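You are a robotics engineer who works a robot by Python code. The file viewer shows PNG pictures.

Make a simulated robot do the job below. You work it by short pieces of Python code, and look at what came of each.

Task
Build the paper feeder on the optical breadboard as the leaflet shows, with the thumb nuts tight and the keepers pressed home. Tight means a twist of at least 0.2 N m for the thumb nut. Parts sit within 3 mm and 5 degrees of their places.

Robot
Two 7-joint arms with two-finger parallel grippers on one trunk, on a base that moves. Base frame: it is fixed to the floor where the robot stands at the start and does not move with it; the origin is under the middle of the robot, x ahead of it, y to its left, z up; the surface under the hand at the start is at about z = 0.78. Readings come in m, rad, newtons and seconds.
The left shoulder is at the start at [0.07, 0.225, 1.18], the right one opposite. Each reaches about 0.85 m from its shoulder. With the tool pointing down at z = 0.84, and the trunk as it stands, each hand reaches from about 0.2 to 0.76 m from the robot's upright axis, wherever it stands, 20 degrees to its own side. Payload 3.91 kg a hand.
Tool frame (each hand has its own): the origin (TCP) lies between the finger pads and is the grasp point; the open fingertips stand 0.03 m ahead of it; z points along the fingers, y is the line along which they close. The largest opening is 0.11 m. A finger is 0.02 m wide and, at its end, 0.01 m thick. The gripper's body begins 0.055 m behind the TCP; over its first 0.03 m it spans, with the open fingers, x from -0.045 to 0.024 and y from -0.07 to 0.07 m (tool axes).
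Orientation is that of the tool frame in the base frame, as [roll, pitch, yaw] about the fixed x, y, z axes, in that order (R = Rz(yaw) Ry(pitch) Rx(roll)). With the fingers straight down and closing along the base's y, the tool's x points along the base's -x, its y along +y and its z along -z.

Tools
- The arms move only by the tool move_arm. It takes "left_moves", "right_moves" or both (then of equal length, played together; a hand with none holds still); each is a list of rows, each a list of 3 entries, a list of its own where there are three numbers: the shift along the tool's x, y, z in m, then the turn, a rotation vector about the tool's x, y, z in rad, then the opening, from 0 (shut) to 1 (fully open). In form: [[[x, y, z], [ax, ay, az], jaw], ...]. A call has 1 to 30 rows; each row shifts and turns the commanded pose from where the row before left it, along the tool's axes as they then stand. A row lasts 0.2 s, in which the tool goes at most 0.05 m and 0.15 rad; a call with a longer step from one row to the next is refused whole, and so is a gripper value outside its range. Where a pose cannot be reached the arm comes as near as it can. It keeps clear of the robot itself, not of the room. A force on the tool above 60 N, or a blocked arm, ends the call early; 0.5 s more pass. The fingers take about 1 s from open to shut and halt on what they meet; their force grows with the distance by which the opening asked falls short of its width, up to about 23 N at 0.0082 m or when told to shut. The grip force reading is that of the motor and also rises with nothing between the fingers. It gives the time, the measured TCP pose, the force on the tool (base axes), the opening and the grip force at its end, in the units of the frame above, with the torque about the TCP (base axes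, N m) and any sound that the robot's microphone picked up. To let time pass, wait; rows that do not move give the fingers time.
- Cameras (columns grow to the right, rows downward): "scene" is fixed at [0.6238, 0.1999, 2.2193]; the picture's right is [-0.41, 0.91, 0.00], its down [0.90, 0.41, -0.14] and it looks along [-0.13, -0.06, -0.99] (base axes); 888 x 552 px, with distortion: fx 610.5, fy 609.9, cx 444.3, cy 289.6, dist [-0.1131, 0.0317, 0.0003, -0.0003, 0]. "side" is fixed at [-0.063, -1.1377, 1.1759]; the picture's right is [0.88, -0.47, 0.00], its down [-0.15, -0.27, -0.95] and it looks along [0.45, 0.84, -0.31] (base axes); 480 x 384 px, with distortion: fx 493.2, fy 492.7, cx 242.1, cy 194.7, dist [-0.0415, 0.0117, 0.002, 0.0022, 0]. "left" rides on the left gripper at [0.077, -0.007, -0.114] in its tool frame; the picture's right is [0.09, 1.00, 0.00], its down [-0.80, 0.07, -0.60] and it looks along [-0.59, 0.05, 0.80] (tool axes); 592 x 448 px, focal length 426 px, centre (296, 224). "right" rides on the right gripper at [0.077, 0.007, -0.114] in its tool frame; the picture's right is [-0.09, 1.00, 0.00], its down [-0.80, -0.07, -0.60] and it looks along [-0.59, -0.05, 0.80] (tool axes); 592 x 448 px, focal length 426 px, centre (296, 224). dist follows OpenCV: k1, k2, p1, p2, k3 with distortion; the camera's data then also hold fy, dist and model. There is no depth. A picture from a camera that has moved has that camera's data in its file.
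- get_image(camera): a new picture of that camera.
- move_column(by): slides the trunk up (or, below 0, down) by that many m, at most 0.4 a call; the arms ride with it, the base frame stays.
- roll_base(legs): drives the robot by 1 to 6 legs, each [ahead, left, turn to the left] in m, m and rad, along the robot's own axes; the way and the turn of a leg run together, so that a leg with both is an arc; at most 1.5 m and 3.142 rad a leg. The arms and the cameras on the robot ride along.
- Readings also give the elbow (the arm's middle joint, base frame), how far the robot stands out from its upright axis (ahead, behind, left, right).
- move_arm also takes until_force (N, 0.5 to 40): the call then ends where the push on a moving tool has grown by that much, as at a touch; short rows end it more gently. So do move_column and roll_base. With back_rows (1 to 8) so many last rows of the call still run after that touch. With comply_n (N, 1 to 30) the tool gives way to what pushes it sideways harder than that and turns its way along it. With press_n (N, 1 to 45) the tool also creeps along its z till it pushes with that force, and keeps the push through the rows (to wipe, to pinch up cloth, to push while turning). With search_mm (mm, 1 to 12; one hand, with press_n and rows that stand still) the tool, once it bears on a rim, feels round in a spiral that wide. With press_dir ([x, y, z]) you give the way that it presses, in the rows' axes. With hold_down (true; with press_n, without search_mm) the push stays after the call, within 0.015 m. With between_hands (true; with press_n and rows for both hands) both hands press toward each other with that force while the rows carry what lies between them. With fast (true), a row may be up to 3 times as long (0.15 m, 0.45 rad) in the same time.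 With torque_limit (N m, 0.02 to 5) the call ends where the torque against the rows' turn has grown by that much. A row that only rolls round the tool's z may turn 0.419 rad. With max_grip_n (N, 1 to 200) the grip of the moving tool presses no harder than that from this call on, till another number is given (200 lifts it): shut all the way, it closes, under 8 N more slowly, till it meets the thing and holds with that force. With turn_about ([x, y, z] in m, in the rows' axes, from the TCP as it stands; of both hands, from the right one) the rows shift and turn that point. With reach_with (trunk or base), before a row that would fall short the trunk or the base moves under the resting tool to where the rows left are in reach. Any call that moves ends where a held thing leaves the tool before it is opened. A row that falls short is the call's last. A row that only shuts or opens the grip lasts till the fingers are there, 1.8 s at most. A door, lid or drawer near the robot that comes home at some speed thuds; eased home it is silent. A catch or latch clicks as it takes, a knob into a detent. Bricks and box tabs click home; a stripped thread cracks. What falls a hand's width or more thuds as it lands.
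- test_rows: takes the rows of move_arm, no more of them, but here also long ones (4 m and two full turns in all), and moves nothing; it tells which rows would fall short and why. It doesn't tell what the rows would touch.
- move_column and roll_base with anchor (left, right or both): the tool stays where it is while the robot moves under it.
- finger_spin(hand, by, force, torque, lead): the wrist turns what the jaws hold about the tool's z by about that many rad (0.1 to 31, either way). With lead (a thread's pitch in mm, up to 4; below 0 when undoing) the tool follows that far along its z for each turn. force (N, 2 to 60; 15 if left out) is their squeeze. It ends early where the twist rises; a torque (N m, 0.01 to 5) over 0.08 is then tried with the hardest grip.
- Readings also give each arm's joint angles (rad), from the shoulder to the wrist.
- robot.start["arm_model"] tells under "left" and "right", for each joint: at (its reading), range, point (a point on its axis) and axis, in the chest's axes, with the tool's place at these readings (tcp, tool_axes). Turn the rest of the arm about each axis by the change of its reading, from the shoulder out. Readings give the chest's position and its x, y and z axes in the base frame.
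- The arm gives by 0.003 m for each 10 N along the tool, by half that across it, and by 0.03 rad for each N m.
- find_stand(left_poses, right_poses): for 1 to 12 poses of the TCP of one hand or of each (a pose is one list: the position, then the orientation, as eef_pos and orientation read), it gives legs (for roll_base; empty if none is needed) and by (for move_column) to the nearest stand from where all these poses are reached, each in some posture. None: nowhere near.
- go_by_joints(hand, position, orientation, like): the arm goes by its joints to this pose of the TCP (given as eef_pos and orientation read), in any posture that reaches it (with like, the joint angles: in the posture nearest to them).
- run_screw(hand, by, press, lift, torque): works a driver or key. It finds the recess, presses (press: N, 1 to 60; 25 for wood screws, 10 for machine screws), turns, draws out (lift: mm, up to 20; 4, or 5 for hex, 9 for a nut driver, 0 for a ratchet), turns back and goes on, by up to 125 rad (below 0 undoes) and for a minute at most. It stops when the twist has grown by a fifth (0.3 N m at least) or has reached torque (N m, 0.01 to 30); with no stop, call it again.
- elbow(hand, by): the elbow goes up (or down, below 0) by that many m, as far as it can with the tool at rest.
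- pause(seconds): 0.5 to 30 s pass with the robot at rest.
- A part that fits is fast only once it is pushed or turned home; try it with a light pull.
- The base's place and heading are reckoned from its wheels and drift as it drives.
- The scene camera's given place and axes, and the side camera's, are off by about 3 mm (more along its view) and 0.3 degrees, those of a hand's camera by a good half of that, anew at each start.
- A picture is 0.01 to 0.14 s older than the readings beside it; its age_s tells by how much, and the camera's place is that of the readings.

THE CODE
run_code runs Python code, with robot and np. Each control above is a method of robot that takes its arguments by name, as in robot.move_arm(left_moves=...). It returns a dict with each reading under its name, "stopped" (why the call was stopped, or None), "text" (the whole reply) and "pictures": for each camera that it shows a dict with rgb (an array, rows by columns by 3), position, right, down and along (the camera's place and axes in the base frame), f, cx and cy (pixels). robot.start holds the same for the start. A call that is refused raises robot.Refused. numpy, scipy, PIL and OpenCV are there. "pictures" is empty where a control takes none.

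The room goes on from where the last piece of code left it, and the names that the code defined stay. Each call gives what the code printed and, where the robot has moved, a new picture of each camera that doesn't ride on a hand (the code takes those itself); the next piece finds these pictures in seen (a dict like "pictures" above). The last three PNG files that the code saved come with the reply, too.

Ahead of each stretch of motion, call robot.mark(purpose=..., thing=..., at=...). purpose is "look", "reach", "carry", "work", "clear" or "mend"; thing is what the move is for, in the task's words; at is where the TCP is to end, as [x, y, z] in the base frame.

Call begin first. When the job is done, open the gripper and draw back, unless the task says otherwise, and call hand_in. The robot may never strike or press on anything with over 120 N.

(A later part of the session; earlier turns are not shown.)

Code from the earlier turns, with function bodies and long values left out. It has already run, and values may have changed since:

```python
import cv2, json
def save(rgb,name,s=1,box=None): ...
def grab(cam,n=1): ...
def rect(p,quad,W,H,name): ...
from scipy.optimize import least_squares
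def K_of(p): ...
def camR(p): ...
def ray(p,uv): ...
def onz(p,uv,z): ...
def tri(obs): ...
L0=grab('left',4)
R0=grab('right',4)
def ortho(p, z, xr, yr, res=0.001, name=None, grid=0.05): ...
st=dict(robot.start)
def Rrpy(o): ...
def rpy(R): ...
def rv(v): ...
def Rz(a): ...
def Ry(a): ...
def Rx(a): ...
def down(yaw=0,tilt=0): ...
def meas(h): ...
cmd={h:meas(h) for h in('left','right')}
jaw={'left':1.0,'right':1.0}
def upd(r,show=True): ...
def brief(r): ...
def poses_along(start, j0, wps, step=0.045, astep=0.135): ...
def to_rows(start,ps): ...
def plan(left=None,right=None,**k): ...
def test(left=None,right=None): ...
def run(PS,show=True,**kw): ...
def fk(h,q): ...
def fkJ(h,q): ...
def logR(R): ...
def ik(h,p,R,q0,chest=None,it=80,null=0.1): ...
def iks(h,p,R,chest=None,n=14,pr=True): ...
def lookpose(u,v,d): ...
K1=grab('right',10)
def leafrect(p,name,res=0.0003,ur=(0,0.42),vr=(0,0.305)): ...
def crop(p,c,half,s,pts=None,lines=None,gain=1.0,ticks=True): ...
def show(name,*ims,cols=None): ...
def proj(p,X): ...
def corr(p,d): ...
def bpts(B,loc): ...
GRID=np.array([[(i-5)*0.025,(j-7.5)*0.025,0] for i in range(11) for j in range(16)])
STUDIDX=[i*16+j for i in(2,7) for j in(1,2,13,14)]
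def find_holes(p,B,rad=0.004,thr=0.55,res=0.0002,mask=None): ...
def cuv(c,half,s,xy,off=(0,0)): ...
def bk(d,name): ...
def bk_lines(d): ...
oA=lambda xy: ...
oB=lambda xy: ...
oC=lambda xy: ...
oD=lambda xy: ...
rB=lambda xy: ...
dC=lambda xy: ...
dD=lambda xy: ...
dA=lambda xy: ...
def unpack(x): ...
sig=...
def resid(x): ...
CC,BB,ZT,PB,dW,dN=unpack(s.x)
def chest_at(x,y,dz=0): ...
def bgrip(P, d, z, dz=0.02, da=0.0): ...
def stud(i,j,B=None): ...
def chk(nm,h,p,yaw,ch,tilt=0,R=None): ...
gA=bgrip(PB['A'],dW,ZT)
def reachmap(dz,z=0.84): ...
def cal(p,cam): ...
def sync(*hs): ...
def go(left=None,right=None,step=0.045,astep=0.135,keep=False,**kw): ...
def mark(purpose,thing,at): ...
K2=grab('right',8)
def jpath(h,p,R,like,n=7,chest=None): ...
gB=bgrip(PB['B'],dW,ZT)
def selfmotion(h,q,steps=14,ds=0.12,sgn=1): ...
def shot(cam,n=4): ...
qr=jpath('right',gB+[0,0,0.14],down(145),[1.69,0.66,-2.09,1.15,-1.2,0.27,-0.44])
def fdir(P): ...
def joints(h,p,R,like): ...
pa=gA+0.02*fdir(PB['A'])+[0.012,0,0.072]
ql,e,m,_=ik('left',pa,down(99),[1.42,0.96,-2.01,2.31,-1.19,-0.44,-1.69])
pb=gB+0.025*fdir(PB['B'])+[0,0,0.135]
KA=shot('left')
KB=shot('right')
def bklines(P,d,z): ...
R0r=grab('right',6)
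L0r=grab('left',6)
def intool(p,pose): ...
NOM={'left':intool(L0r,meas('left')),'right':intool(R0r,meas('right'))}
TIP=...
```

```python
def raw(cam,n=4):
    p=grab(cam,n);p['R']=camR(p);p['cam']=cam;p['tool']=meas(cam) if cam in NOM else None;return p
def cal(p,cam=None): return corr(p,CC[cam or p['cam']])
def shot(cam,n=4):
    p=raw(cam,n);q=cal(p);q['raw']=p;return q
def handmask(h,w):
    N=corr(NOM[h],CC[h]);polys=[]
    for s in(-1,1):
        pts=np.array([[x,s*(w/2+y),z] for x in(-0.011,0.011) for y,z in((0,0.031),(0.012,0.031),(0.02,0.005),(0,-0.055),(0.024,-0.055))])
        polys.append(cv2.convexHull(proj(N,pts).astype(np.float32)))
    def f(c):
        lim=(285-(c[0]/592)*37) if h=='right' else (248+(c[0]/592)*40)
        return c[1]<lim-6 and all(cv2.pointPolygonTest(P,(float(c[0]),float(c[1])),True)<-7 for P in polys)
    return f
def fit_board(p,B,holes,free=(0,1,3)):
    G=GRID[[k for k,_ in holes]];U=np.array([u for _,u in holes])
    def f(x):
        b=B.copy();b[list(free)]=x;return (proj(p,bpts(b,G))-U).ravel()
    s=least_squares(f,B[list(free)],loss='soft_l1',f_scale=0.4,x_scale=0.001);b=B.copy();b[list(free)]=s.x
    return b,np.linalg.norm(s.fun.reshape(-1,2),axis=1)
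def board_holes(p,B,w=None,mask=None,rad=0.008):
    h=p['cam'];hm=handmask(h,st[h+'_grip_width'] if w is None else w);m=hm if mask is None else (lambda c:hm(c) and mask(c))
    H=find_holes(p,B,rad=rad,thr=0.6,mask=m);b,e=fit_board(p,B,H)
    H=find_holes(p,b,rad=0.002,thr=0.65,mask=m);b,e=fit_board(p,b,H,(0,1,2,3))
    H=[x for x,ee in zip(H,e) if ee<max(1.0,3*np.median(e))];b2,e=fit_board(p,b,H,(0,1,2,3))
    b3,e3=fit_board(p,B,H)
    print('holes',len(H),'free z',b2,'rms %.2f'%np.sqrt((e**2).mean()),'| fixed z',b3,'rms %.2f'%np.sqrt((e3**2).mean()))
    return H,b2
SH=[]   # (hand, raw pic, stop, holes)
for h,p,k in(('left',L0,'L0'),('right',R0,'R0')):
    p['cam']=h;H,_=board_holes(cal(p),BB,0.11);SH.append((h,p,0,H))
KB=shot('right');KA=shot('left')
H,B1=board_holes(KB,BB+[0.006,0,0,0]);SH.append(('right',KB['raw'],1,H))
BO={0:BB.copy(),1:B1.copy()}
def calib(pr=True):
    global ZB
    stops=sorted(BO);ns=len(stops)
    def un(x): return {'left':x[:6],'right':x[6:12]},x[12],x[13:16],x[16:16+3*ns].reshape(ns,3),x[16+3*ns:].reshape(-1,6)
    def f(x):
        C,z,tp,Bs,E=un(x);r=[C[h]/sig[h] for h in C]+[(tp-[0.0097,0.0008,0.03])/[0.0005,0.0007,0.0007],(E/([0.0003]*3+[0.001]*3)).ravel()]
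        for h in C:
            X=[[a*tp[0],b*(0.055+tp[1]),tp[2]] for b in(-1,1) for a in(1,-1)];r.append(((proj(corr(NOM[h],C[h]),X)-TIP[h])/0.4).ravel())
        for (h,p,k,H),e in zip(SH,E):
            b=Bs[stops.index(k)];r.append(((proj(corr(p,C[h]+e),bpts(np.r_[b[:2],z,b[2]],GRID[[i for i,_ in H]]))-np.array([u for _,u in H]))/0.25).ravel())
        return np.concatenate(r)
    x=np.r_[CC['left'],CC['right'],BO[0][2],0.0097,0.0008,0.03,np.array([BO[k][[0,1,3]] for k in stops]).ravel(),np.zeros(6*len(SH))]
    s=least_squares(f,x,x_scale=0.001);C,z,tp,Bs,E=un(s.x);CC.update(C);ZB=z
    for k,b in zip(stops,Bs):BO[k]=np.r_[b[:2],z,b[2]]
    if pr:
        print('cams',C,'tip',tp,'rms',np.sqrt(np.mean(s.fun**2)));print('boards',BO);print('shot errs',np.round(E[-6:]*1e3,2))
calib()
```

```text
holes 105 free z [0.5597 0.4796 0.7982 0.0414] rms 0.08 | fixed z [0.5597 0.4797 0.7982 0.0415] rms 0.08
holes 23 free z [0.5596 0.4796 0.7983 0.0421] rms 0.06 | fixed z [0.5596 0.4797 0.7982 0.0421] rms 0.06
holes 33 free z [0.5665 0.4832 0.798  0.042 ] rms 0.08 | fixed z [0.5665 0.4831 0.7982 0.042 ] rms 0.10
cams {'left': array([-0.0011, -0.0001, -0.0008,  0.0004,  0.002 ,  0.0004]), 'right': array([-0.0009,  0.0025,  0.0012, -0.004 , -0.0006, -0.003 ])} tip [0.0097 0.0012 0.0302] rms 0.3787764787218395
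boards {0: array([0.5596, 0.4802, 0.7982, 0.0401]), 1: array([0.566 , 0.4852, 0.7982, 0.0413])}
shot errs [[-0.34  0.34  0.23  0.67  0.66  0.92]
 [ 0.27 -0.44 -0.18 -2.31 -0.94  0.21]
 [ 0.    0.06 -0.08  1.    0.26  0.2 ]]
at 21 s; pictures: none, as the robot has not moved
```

```python
from scipy.ndimage import map_coordinates,gaussian_filter
def edge_search(p,X,Xt,rng_px,minG=4,mask=None):
    # X: points, Xt: points a little along the edge; returns idx, found uv, normals
    if 'sm' not in p: p['sm']=[gaussian_filter(p['rgb'][...,c].astype(np.float32),0.6) for c in range(3)]
    a=proj(p,X);t=proj(p,Xt)-a;t/=np.linalg.norm(t,axis=1)[:,None]+1e-12;n=np.c_[-t[:,1],t[:,0]]
    s=np.arange(-rng_px-0.5,rng_px+0.51,0.25);idx=[];U=[]
    Hh,Ww=p['rgb'].shape[:2]
    for i in range(len(a)):
        if not(2<a[i,0]<Ww-3 and 2<a[i,1]<Hh-3) or (mask is not None and not mask(a[i])):continue
        q=a[i]+s[None,:,None]*n[i]+np.array([-1,0,1])[:,None,None]*t[i]
        v=np.array([map_coordinates(c,[q[...,1],q[...,0]],order=1,mode='nearest').mean(0) for c in p['sm']])
        g=np.linalg.norm(v[:,4:]-v[:,:-4],axis=0);ss=s[2:-2];k=np.argmax(g*np.exp(-0.5*(ss/(rng_px*1.2))**2))
        while 0<k<len(g)-1 and max(g[k-1],g[k+1])>g[k]: k+=1 if g[k+1]>g[k-1] else -1
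        if g[k]<minG or k in(0,len(g)-1):continue
        d=0.5*(g[k-1]-g[k+1])/(g[k-1]-2*g[k]+g[k+1]-1e-9);idx.append(i);U.append(a[i]+(ss[k]+0.25*d)*n[i])
    idx=np.array(idx,int);return idx,np.array(U).reshape(-1,2),n[idx]
def seg(a,b,n=10,m=0.08):
    s=np.linspace(m,1-m,n)[:,None];a=np.array(a,float);b=np.array(b,float);return a+(b-a)*s,a+(b-a)*(s+0.01)
def circ(c,r,n=24,ax=None,a0=0,a1=2*np.pi):
    ax=np.array([0,0,1.]) if ax is None else np.array(ax,float)/np.linalg.norm(ax)
    u=np.cross([0,1.,0],ax) if abs(ax[1])<0.9 else np.cross([1.,0,0],ax);u/=np.linalg.norm(u);v=np.cross(ax,u)
    th=np.linspace(a0,a1,n,endpoint=False)[:,None];f=lambda t:np.array(c)+r*(np.cos(t)*u+np.sin(t)*v);return f(th),f(th+0.02)
def cat(L): return np.vstack([a for a,b in L]),np.vstack([b for a,b in L])
def edgefit(views,x0,sg,ranges=(6,3,2,1.5),pr=True,minG=4):
    # views: list of (pic, model(x)->(X,Xt), mask); sg: prior sigmas
    x=np.array(x0,float);x0=x.copy();sg=np.array(sg,float)
    for rg in ranges:
        ob=[edge_search(p,*m(x),rg,minG,mk) for p,m,mk in views]
        def f(y):
            xx=x0+y*sg
            return np.concatenate([((proj(p,m(xx)[0][i])-U)*n).sum(1)/0.3 for (p,m,mk),(i,U,n) in zip(views,ob) if len(i)]+[y])
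        s=least_squares(f,(x-x0)/sg,loss='cauchy' if rg<4 else 'soft_l1',f_scale=1.0 if rg<4 else 2.0);x=x0+s.x*sg
    r=s.fun[:-len(x)]*0.3
    sd=np.sqrt(np.diag(np.linalg.inv(s.jac.T@s.jac)))*sg
    if pr:print('edges',[len(o[0]) for o in ob],'med |r| %.2f px'%np.median(np.abs(r)),'sd',np.round(sd*1e3,2))
    return x
def bk_edges(d,rh=(0.0035,0.0033),slot=True):
    b=lambda n:bk(d,n)
    E=[('ft+','kn+',14),('ft-','kn-',14),('ft+','ft-',10),('to+','to-',14),('to+','ti+',6),('to-','ti-',6),('kn+','to+',10),('kn-','to-',10),('kn+','kn-',8)]
    if slot:E+=[('ti+','si+',5),('ti-','si-',5),('si+','sb+',5),('si-','sb-',5),('sb+','sb-',6)]
    return cat([seg(b(a),b(c),n) for a,c,n in E]+[circ(b('stud'),rh[0],20),circ(b('pin'),rh[1],20)])
def xf(E,t,R): return E[0]@R.T+t,E[1]@R.T+t
def dots(m,x): return [np.array([a,b]) for a,b in zip(*m(x))]
def w2o(X,stop):  # scene/world frame -> odometry frame of a stop
    X=np.array(X,float);return (X-BB[:3])@Rz(BO[stop][3]-BB[3]).T+BO[stop][:3]
def w2oP(P,stop): return np.r_[w2o([P[0],P[1],ZT],stop)[:2],P[2]+BO[stop][3]-BB[3]]
KA=cal(KA['raw']);KB=cal(KB['raw'])
mA=lambda x:xf(bk_edges(x[8:17],x[17:19]),np.r_[x[0:2],x[3]],Rz(x[2]));mB=lambda x:xf(bk_edges(x[8:17],x[17:19]),np.r_[x[4:6],x[7]],Rz(x[6]))
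x0=np.r_[w2oP(PB['A'],1),ZT,w2oP(PB['B'],1),ZT,[.02,.04,.018,.05,.008,.08,.0266,.013,.045],0.0035,0.0033]
x=edgefit([(KA,mA,None),(KB,mB,None)],x0,[.005,.005,.05,.002]*2+[.002]*9+[.0005]*2,ranges=(8,5,3,2,1.5));print(x0[:8]);print(x[:8]);print(x[8:]*1e3)
show('a.png',crop(KA,(315,110),(80,112),5,lines=bklines(x[:3],x[8:17],x[3])),crop(KB,(290,110),(80,112),5,lines=bklines(x[4:7],x[8:17],x[7])))
```

```text
edges [143, 141] med |r| 0.22 px sd [0.09 0.21 1.27 1.39 0.15 0.17 1.68 1.45 2.   0.13 0.13 0.17 1.47 1.41 0.13 0.12 2.   0.04 0.05]
[ 0.2975  0.6741 -1.4158  0.7832  0.6395  0.1846 -0.6102  0.7832]
[ 0.2961  0.6737 -1.4081  0.7828  0.6397  0.184  -0.6113  0.7842]
[20.0052 38.912  17.264  49.2179  7.2432 81.6225 26.6877 13.4339 45.      3.1497  3.0529]
at 21 s; pictures: a.png
```

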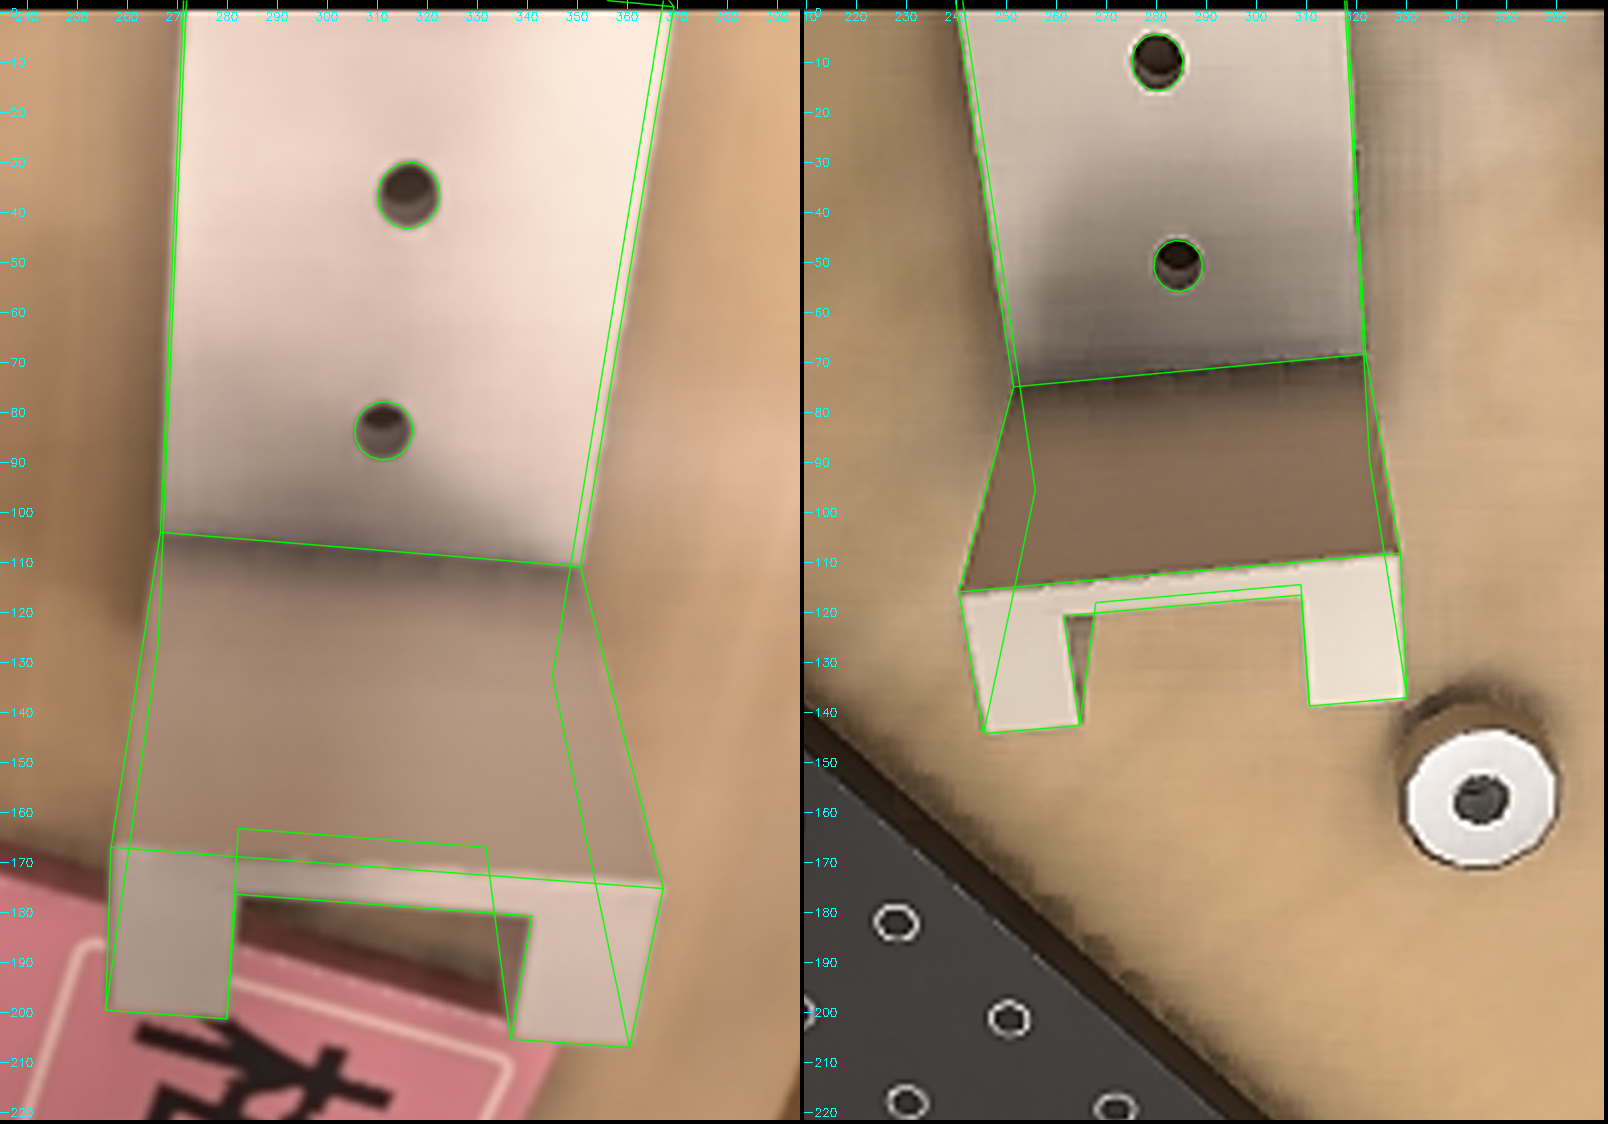

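```python
dW=x[8:17].copy();RH=x[17:19].copy();PA=x[:3].copy();PBb=x[4:7].copy()
def bgrip(P,d,z,dz=0.022,da=0.001): return bpts(np.r_[P[:2],z,P[2]],[-d[1]-d[2]/2+da,0,d[5]-dz])[0]
def yawR(P): return down(np.degrees(P[2])+180)
gA=bgrip(PA,dW,ZT);gB=bgrip(PBb,dW,ZT)
mark('reach','both wide-slot stands',gA)
go(left=[(gA+[0,0,0.035],yawR(PA),0.75,0.02),(gA,None,0.62,0.018)],right=[(gB+[0,0,0.05],yawR(PBb),0.75,0.035),(gB,None,0.62,0.025)])
def grip(h,j=0.0,**kw):
    hs=[h] if isinstance(h,str) else h
    r=robot.move_arm(**{k+'_moves':[[[0,0,0],[0,0,0],j]] for k in hs},**kw)
    for k in hs: jaw[k]=j
    return upd(r)
KA=shot('left');KB=shot('right')
show('a.png',crop(KA,(296,140),(296,140),2,lines=bklines(PA,dW,ZT)),crop(KB,(296,140),(296,140),2,lines=bklines(PBb,dW,ZT)),cols=1)
```

```text
t=22.9 stopped=None
  left [0.2877 0.7206 0.8418] err mm [-0.9  1.  -1.1] deg [-0.16  0.3  -0.05] F [0.3, -0.3, 0.4] M [0.01, 0.03, -0.02] w 0.0687 gf 0.1 q [ 1.52  0.94 -2.18  2.31 -1.08 -0.44 -1.71]
  right [0.6007 0.209  0.8403] err mm [-0.9 -1.7 -2.6] deg [ 0.04  0.32 -0.04] F [0.2, 0.7, -0.1] M [-0.01, -0.04, 0.01] w 0.0689 gf 0.1 q [ 1.56  0.61 -2.11  1.07 -1.07  0.25 -0.43]
  > left joints allow a turn about the tool's z of: [1.396, -4.712]
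  > right joints allow a turn about the tool's z of: [3.665, -2.793]
at 23 s; pictures: scene, side, a.png
```

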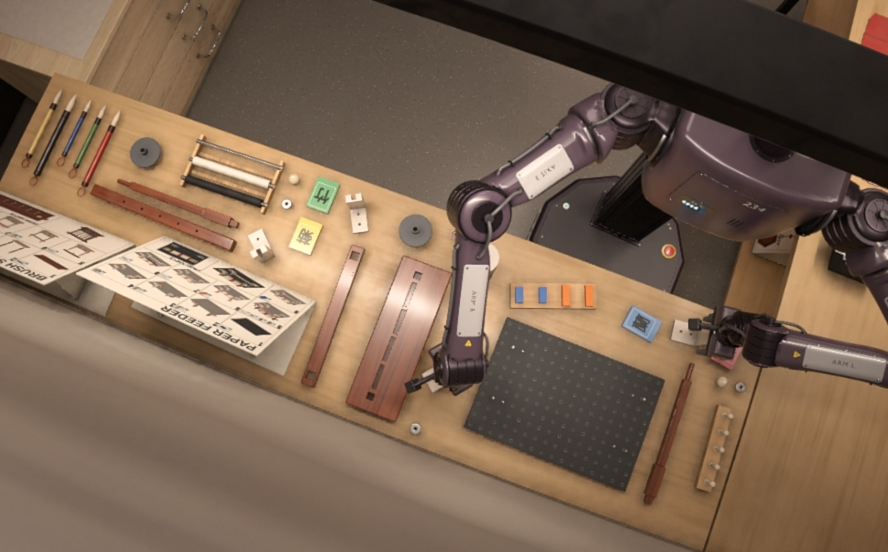

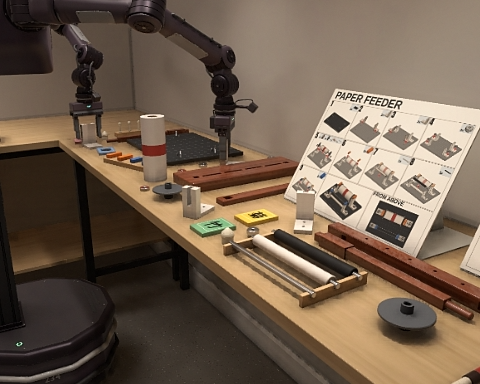

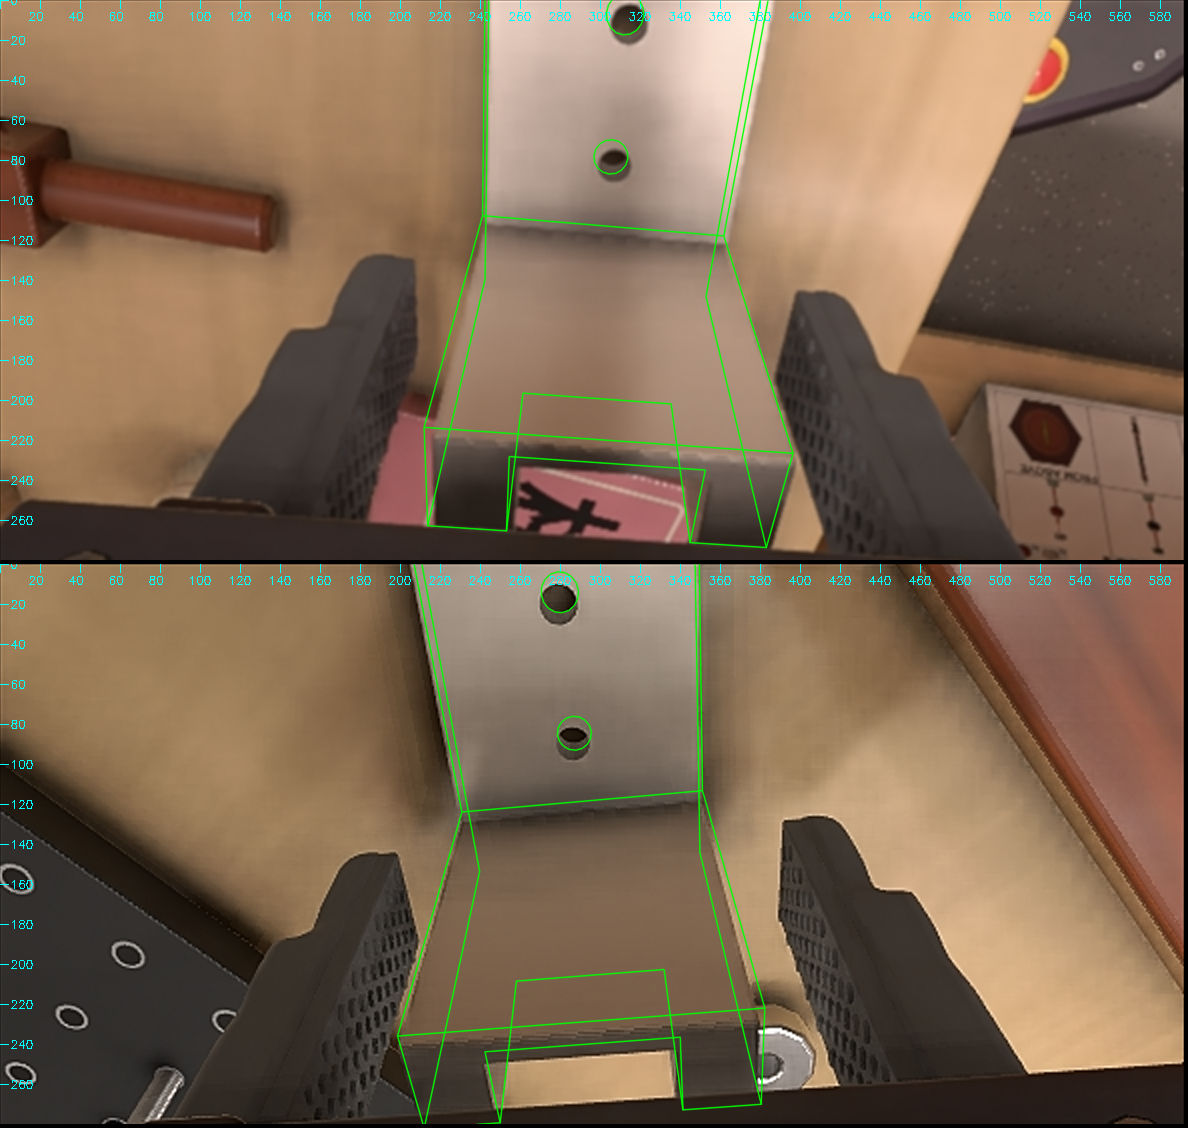

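```python
grip(['left','right'])
KA2=shot('left');KB2=shot('right')
def toolcam(p):
    h=p['cam'];q=corr(NOM[h],CC[h]);q['rgb']=p['rgb'];q['cam']=h;return q
def body(h): return lambda c: c[1]<((285-(c[0]/592)*37) if h=='right' else (248+(c[0]/592)*40))-4
def Pose(x,T0): return T0[0]+x[:3],rv(x[3:6])@T0[1]
def rel(T,pose): return pose[1].T@(T[0]-pose[0]),pose[1].T@T[1]
def mul(A,B): return A[0]+A[1]@B[0],A[1]@B[1]
def inv(A): return -A[1].T@A[0],A[1].T
def Tof(P,z): return np.r_[P[:2],z],Rz(P[2])
TA0=rel(Tof(PA,ZT),meas('left'));TB0=rel(Tof(PBb,ZT),meas('right'))
ta,tb=toolcam(KA2),toolcam(KB2)
mA=lambda x:xf(bk_edges(x[12:21],x[21:23]),*Pose(x[:6],TA0));mB=lambda x:xf(bk_edges(x[12:21],x[21:23]),*Pose(x[6:12],TB0))
x=edgefit([(ta,mA,body('left')),(tb,mB,body('right'))],np.r_[np.zeros(12),dW,RH],([.003]*3+[.006]*3)*2+[.002,.0003,.0003,.0003,.0005,.001,.0003,.0003,.002,.0003,.0003],ranges=(9,6,3,2,1.5))
print(x[:12]*1e3,x[12:]*1e3)
HA=Pose(x[:6],TA0);HB=Pose(x[6:12],TB0);print(HA,HB)
def Tl(T,lines): return [l@T[1].T+T[0] for l in lines]
show('a.png',crop(ta,(296,140),(130,140),3.6,lines=Tl(HA,bk_lines(x[12:21]))),crop(tb,(296,140),(130,140),3.6,lines=Tl(HB,bk_lines(x[12:21]))))
```

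```text
t=24.1 stopped=None
  left [0.2876 0.7202 0.8421] err mm [-1.   0.6 -0.8] deg [-0.49  0.13  0.06] F [0.6, -0.2, 1.6] M [0.02, -0.07, 0.02] w 0.0497 gf 23.0 q [ 1.52  0.94 -2.18  2.32 -1.08 -0.44 -1.72]
  right [0.6003 0.2088 0.8407] err mm [-1.3 -1.9 -2.2] deg [ 0.17  0.09 -0.15] F [-0.1, 0.6, 0.2] M [0.03, 0.01, 0.0] w 0.0497 gf 22.6 q [ 1.56  0.62 -2.11  1.08 -1.07  0.24 -0.43]
  > left joints allow a turn about the tool's z of: [1.396, -4.712]
  > right joints allow a turn about the tool's z of: [3.84, -2.793]
edges [121, 121] med |r| 0.19 px sd [0.08 0.04 0.62 0.86 1.8  1.51 0.08 0.04 0.61 1.16 1.8  1.9  2.   0.07 0.33 0.1  0.55 0.57 0.09 0.33 2.   0.02 0.02]
[ 0.1243  0.954  -0.8947 -0.0677  3.4761  0.4085 -0.9876  2.3137  0.6945 -1.8787  5.8444 -2.8385] [20.0021 38.9808 17.4304 49.3904  7.3818 80.4844 26.5652 13.2683 45.      3.2616  3.1471]
(array([ 0.047 , -0.0001,  0.0583]), array([[ 1.    ,  0.0015,  0.0045],
       [ 0.0015, -1.    ,  0.0035],
       [ 0.0045, -0.0035, -1.    ]])) (array([ 0.0456, -0.    ,  0.058 ]), array([[ 0.9999, -0.0055, -0.0089],
       [-0.0055, -1.    , -0.0035],
       [-0.0088,  0.0035, -1.    ]]))
at 24 s; pictures: scene, side, a.png
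```

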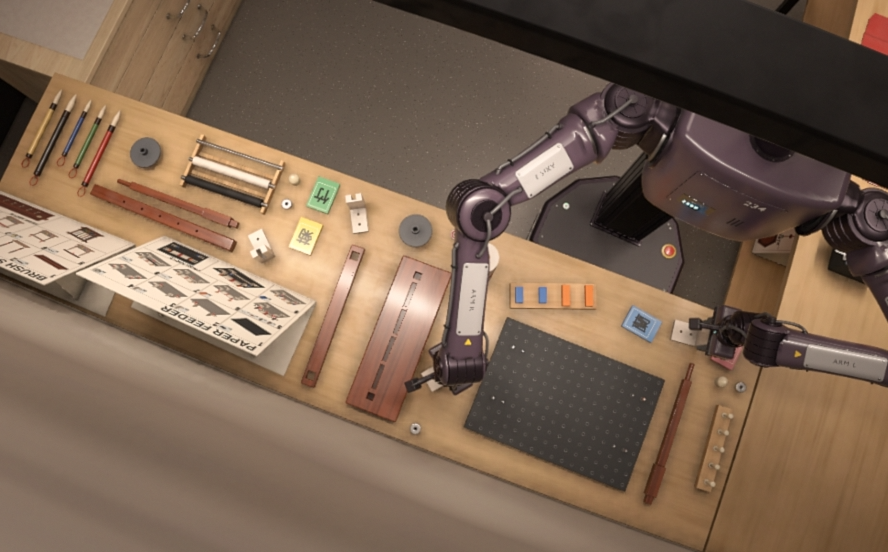

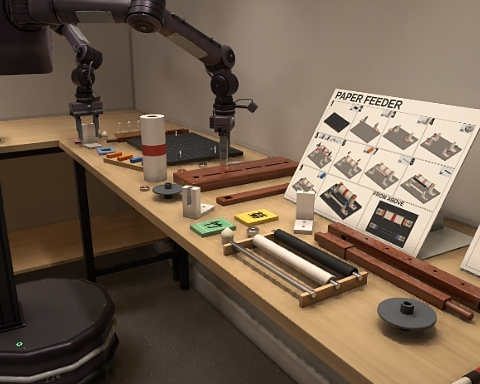

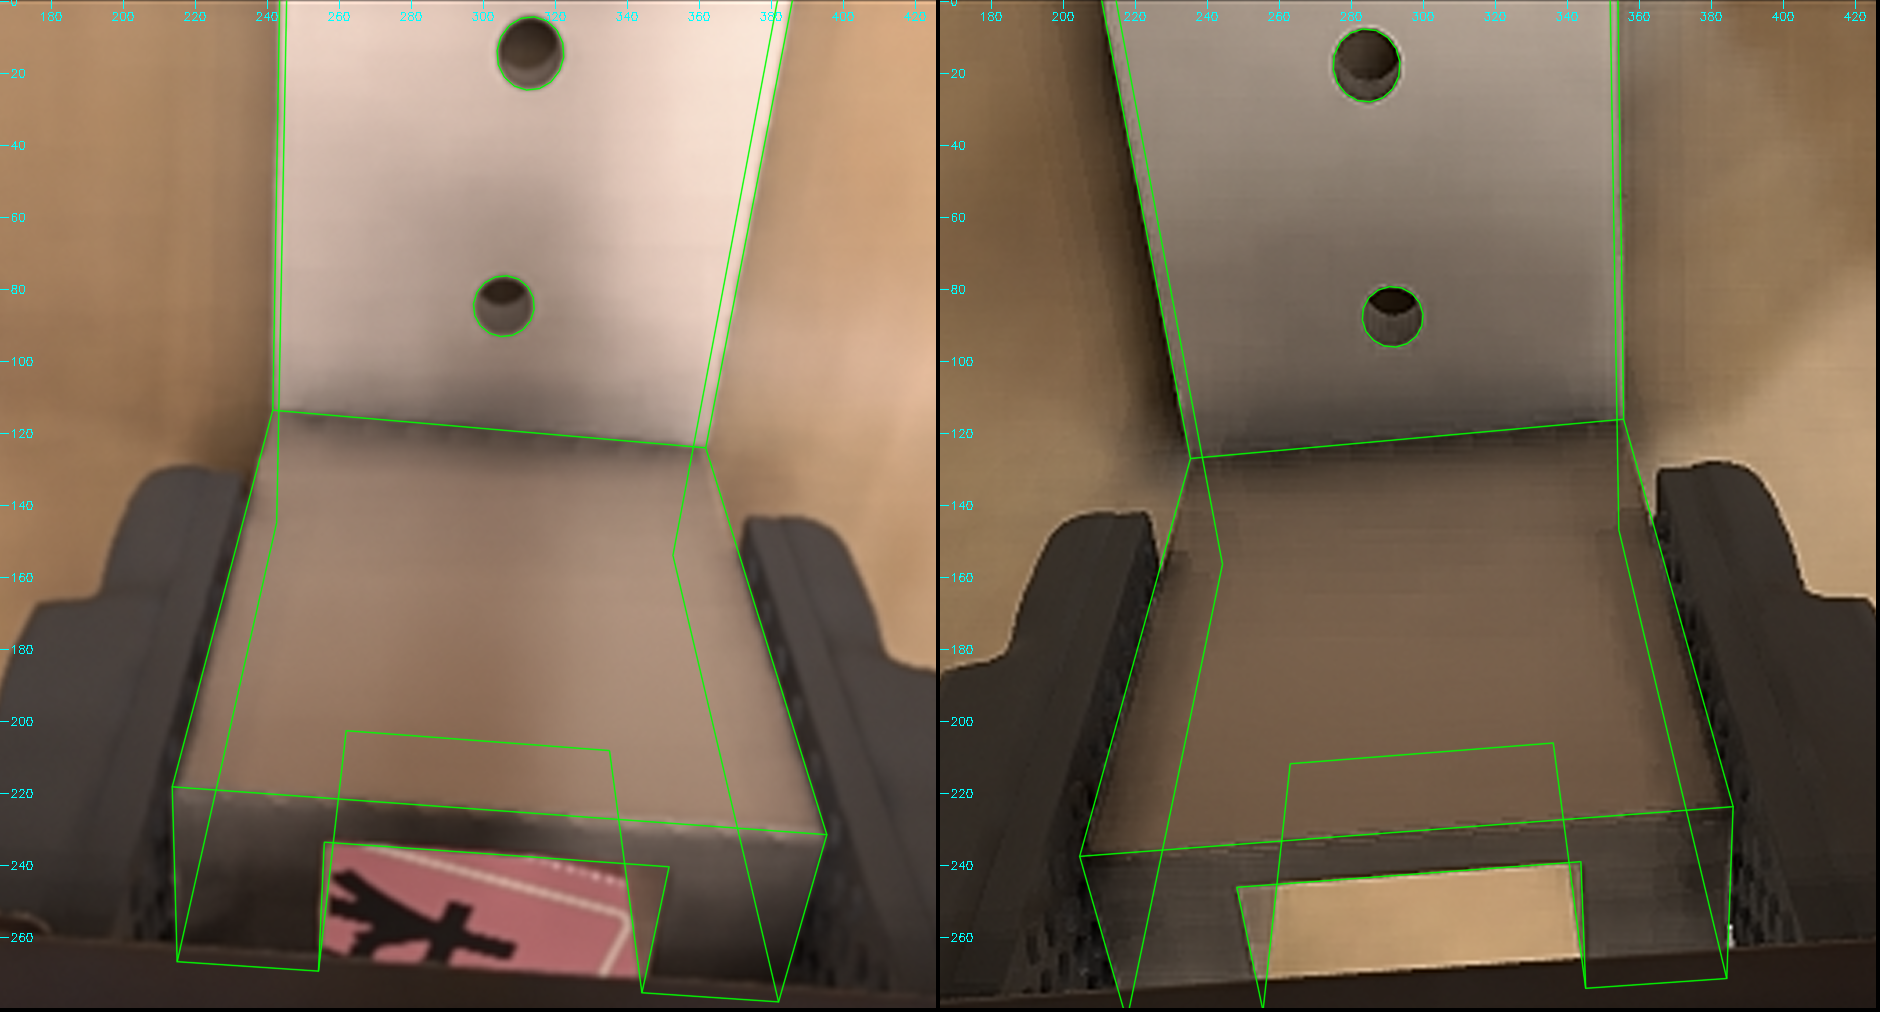

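```python
dW=x[12:21].copy();RH=x[21:23].copy()
def height_at(p,xy,uv):
    f=lambda z:proj(p,[xy[0],xy[1],z[0]])-uv
    s=least_squares(f,[0.82]);return s.x[0],s.fun
Kp=cal(SH[2][1]);Bp=fit_board(Kp,BO[1],SH[2][3],(0,1,2,3))[0]
print(height_at(Kp,stud(7,1,Bp),(152,174))[0]-Bp[2],height_at(Kp,stud(2,1,Bp),(271.5,268))[0]-Bp[2],height_at(Kp,stud(2,2,Bp),(252,271))[0]-Bp[2])
def seat(name,B,dz=0):
    i=7 if name[0]=='F' else 2;j=14 if name[1]=='L' else 1
    return stud(i,j,B)+[0,0,dz],Rz(B[3]+(np.pi/2 if name[1]=='L' else -np.pi/2))
tl=mul(seat('FL',BO[1],0.034),inv(HA));tr=mul(seat('FR',BO[1],0.034),inv(HB));print(tl[0],tr[0])
pl_,Rl_=meas('left');pr_,Rr_=meas('right')
WL=[(pl_+[0.003,0,0.03],None,0,0.02),(pl_+[0.03,-0.01,0.062],Rz(0.13)@Rl_,0),([0.46,0.65,0.91],Rz(1.7)@Rl_,0),(tl[0]+[0,0,0.008],tl[1],0),(tl[0],None,0,0.01)]
WR=[(pr_+[0,0,0.03],None,0,0.02),(pr_+[0,0.02,0.066],Rz(-0.13)@Rr_,0),(tr[0]+[0,0,0.012],tr[1],0,0.025),(tr[0],None,0,0.01)]
sync();test(left=WL,right=WR)
```

```text
0.020866201862103417 0.0221253833517725 0.007409015211670145
[0.6111 0.6024 0.8904] [0.6208 0.37   0.8907]
every row is in reach
at 24 s; pictures: scene, side
```

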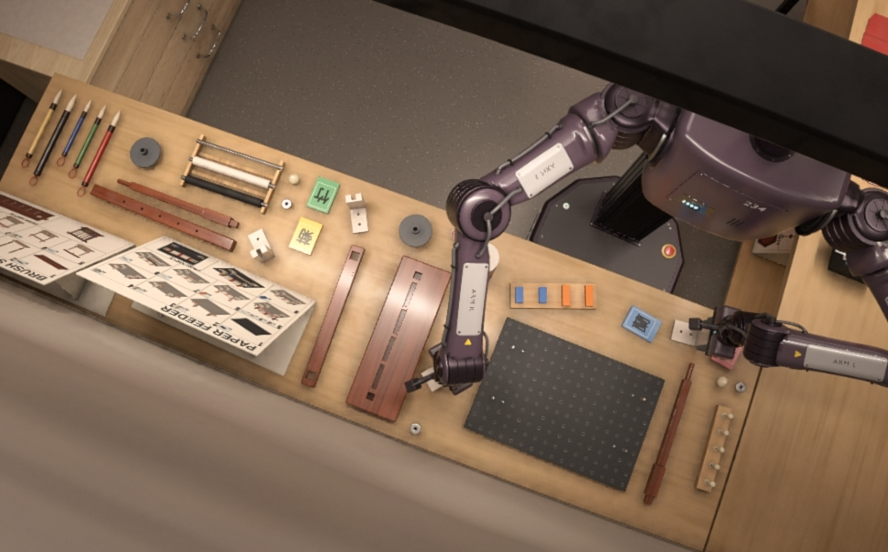

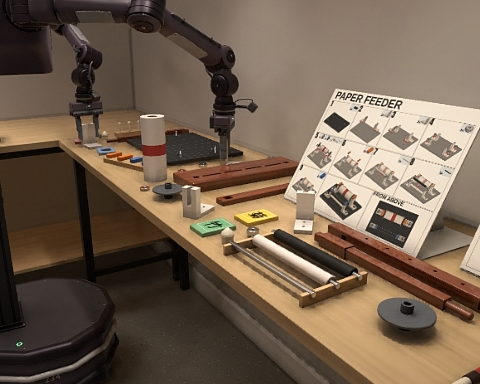

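```python
WL[-1]=(tl[0]-[0,0,0.004],None,0,0.01);WR[-1]=(tr[0]-[0,0,0.004],None,0,0.01)
mark('carry','wide-slot stands onto the far studs',tl[0]-[0,0,0.034])
go(left=WL,right=WR)
def hullmask(p,pts,marg=8):
    P=cv2.convexHull(proj(p,pts).astype(np.float32));return lambda c:cv2.pointPolygonTest(P,(float(c[0]),float(c[1])),True)<-marg
def board6(h,p,B,mask,add=None,stop=None):
    # board pose in the tool frame, from the hole grid in this picture
    H,b=board_holes(p,B,mask=mask);tc=toolcam(p);T0=rel((b[:3],Rz(b[3])),p['raw']['tool'])
    G=GRID[[k for k,_ in H]];U=np.array([u for _,u in H])
    def f(x):
        T=Pose(x,T0);return np.r_[((proj(tc,G@T[1].T+T[0])-U)/0.15).ravel(),x[3:5]/0.005]
    s=least_squares(f,np.zeros(6),x_scale=0.001,loss='soft_l1')
    if stop is not None: SH.append((h,p['raw'],stop,H))
    return Pose(s.x,T0)
B_ID=np.zeros(4)
def held_fit(h,p,H0,d,pr=True):
    tc=toolcam(p);m=lambda x:xf(bk_edges(d,RH),*Pose(x,H0))
    x=edgefit([(tc,m,body(h))],np.zeros(6),[.002]*3+[.01]*3,ranges=(5,3,2,1.5),pr=pr);return Pose(x,H0),x
def stand_err(h,name,H0,d,stop,add=True,extra=None):
    p=shot(h);H,x=held_fit(h,p,H0,d)
    tc=toolcam(p);hm=hullmask(tc,np.vstack(Tl(H,bk_lines(d))))
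    Tb=board6(h,p,BO[stop],hm if extra is None else (lambda c:hm(c) and extra(c)),stop=stop if add else None)
    Hb=rel(H,Tb);S=seat(name,B_ID);e=Hb[0]-S[0];er=logR(Hb[1]@S[1].T)
    print(h,'moved in hand',np.round(x*1e3,1),'| off seat mm',np.round(e*1e3,2),'deg',np.round(np.degrees(er),2))
    return p,H,Tb
def seat_target(h,name,H,Tb,dz):
    # tool pose (odometry frame) that puts the held stand dz over its seat
    return mul(meas(h),mul(mul(Tb,seat(name,B_ID,dz)),inv(H)))
pL,HA,TbL=stand_err('left','FL',HA,dW,1);pR,HB,TbR=stand_err('right','FR',HB,dW,1)
def studlines(Tb): return [np.array([GRID[k],GRID[k]+[0,0,0.022 if k%16 in(1,14) else 0.0075]])@Tb[1].T+Tb[0] for k in STUDIDX]
show('a.png',crop(toolcam(pL),(296,140),(296,140),2.5,lines=studlines(TbL)),crop(toolcam(pR),(296,140),(296,140),2.5,lines=studlines(TbR)),cols=1)
```

```text
t=30.5 stopped=None
  left [0.6112 0.6014 0.889 ] err mm [ 0.1 -1.   2.6] deg [ 0.37 -0.04  0.08] F [-0.9, 0.2, -1.2] M [-0.02, -0.01, -0.01] w 0.0497 gf 23.1 q [ 1.58  0.13 -1.94  0.97 -1.27  0.2   0.91]
  right [0.6209 0.371  0.8874] err mm [0.1 1.  0.7] deg [-0.16 -0.07  0.17] F [-0.2, -0.2, -0.7] M [0.0, 0.01, -0.01] w 0.0497 gf 23.1 q [ 1.61  0.32 -1.98  1.06 -1.23  0.22  0.73]
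  > left joints allow a turn about the tool's z of: [4.363, -2.269]
  > right joints allow a turn about the tool's z of: [2.443, -4.014]
edges [110] med |r| 0.34 px sd [0.06 0.06 0.13 1.25 1.37 2.04]
holes 21 free z [0.5643 0.4879 0.799  0.0414] rms 0.18 | fixed z [0.564  0.4877 0.7982 0.0417] rms 0.65
left moved in hand [ 0.1  0.1 -0.3  1.6 -2.9  5.4] | off seat mm [ 2.74 -1.04 32.22] deg [ 0.27 -0.16 -0.4 ]
edges [119] med |r| 0.20 px sd [0.04 0.03 0.1  1.07 1.2  1.66]
holes 21 free z [0.5663 0.486  0.8003 0.0411] rms 0.10 | fixed z [0.5655 0.4868 0.7982 0.0403] rms 1.75
right moved in hand [-0.   0.   0.2 -0.1  2.6  1.4] | off seat mm [ 1.94  1.26 30.86] deg [-0.04 -0.08  0.19]
at 31 s; pictures: scene, side, a.png
```

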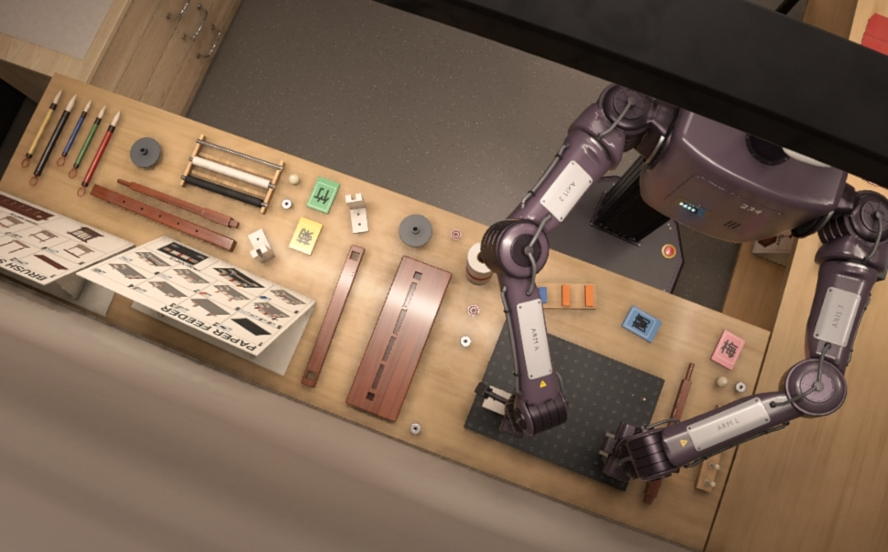

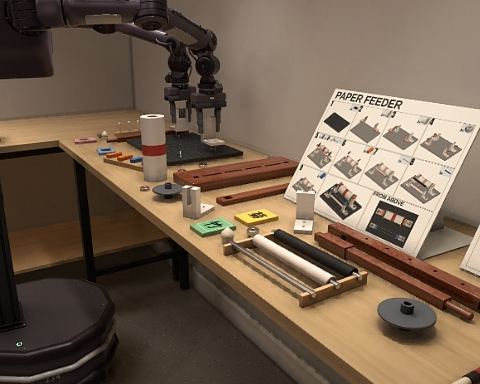

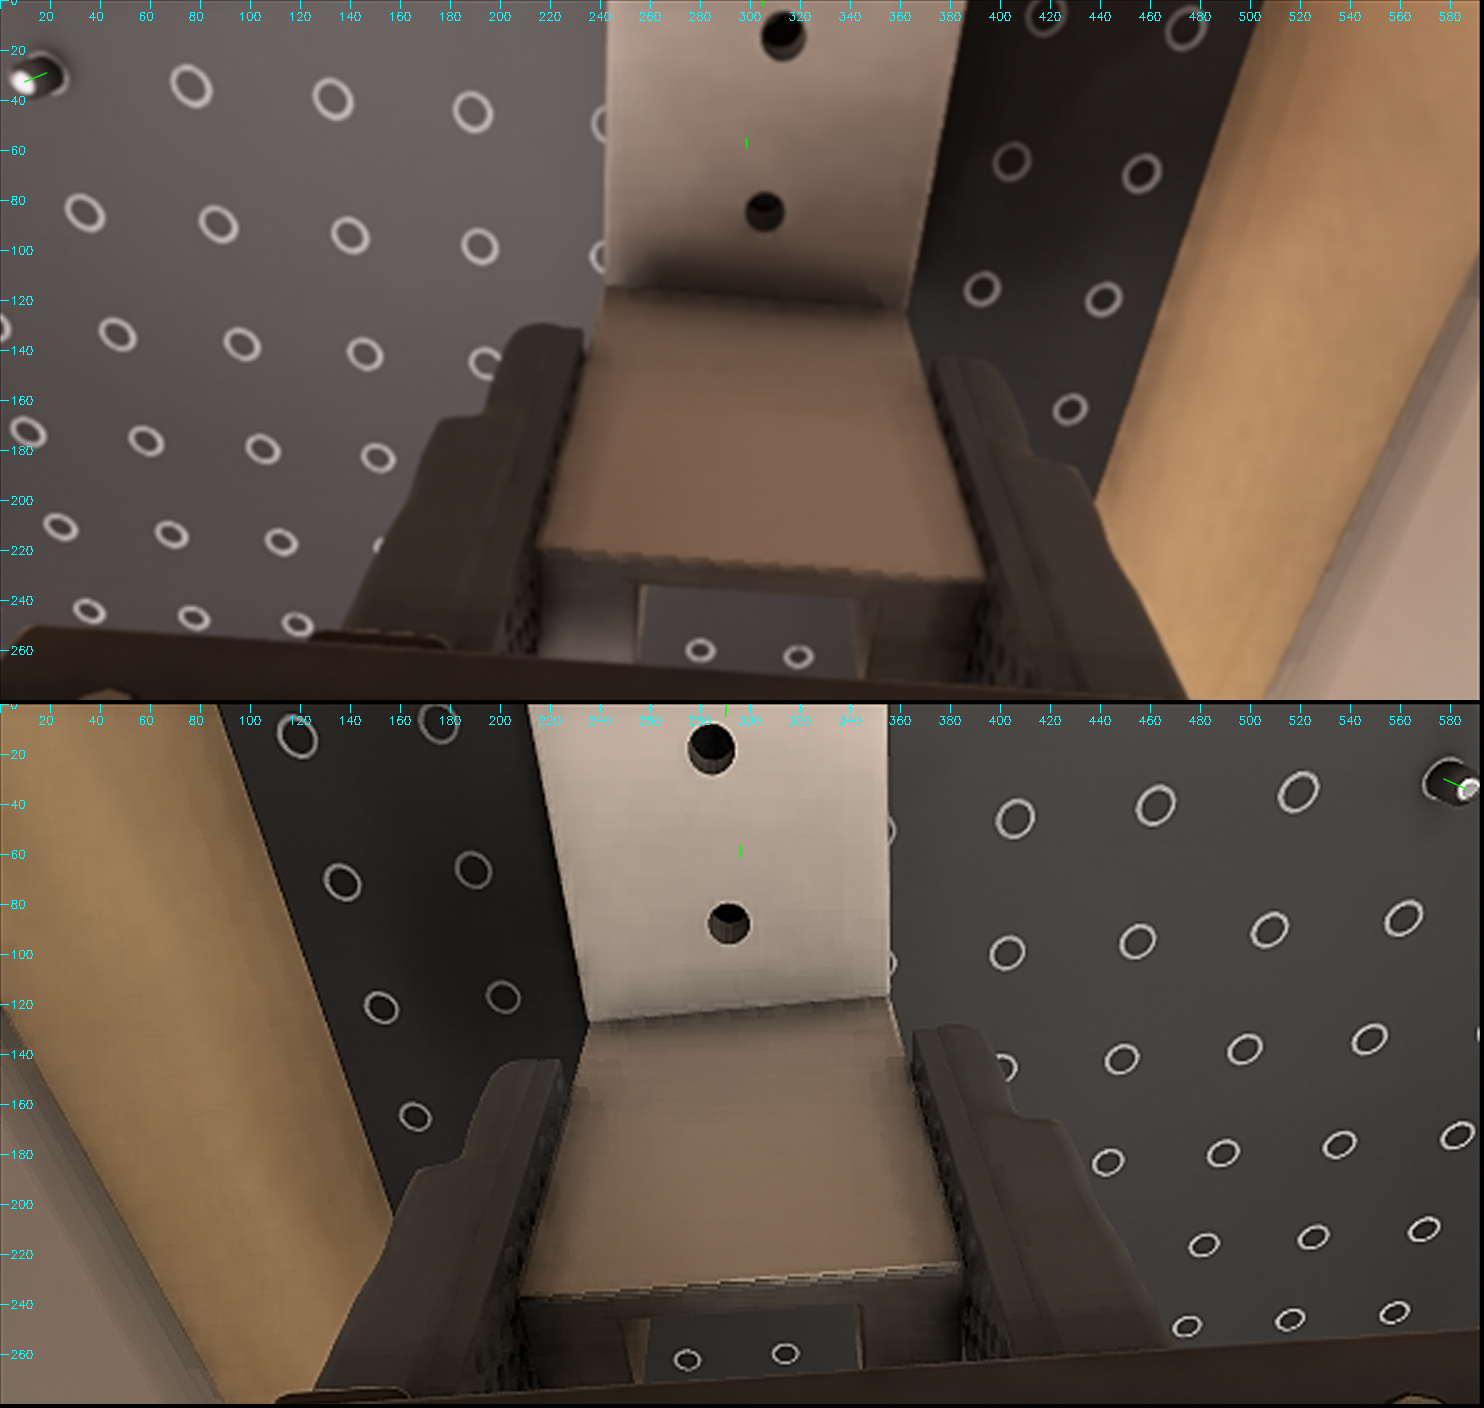

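```python
tl=seat_target('left','FL',HA,TbL,0.0245);tr=seat_target('right','FR',HB,TbR,0.0245)
go(left=[(*tl,0,0.005)],right=[(*tr,0,0.005)])
pL,HA,TbL=stand_err('left','FL',HA,dW,1,False);pR,HB,TbR=stand_err('right','FR',HB,dW,1,False)
show('a.png',crop(toolcam(pL),(310,50),(50,50),6,lines=studlines(TbL),gain=1.5),crop(toolcam(pR),(288,50),(50,50),6,lines=studlines(TbR),gain=1.5))
```

```text
t=31.9 stopped=None
  left [0.609  0.6023 0.8782] err mm [ 0.1 -0.3 -3.3] deg [-0.11 -0.4   0.17] F [0.4, 0.7, -0.7] M [0.0, -0.03, 0.0] w 0.0497 gf 22.8 q [ 1.56  0.14 -1.94  0.99 -1.25  0.18  0.92]
  right [0.6189 0.3712 0.8822] err mm [-0.4  1.6  1.1] deg [ 0.02  0.09 -0.09] F [-0.4, 0.3, 0.0] M [0.03, 0.02, 0.03] w 0.0497 gf 23.0 q [ 1.6   0.33 -1.98  1.06 -1.22  0.22  0.74]
  > left joints allow a turn about the tool's z of: [4.363, -2.269]
  > right joints allow a turn about the tool's z of: [2.443, -4.014]
edges [112] med |r| 0.29 px sd [0.05 0.05 0.13 1.18 1.43 1.92]
holes 19 free z [0.563  0.488  0.7988 0.0412] rms 0.10 | fixed z [0.5629 0.4878 0.7982 0.0413] rms 0.53
left moved in hand [-0.  -0.1  0.1 -0.6  0.6 -2.6] | off seat mm [ 0.23 -0.16 23.54] deg [-0.15 -0.32  0.24]
edges [119] med |r| 0.21 px sd [0.04 0.04 0.1  1.15 1.22 1.69]
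holes 20 free z [0.5659 0.4863 0.7982 0.0416] rms 0.12 | fixed z [0.5659 0.4863 0.7982 0.0416] rms 0.14
right moved in hand [-0.  -0.   0.   0.2  0.   0.1] | off seat mm [-0.61  0.56 24.86] deg [-0.02 -0.04 -0.3 ]
at 32 s; pictures: scene, side, a.png
```

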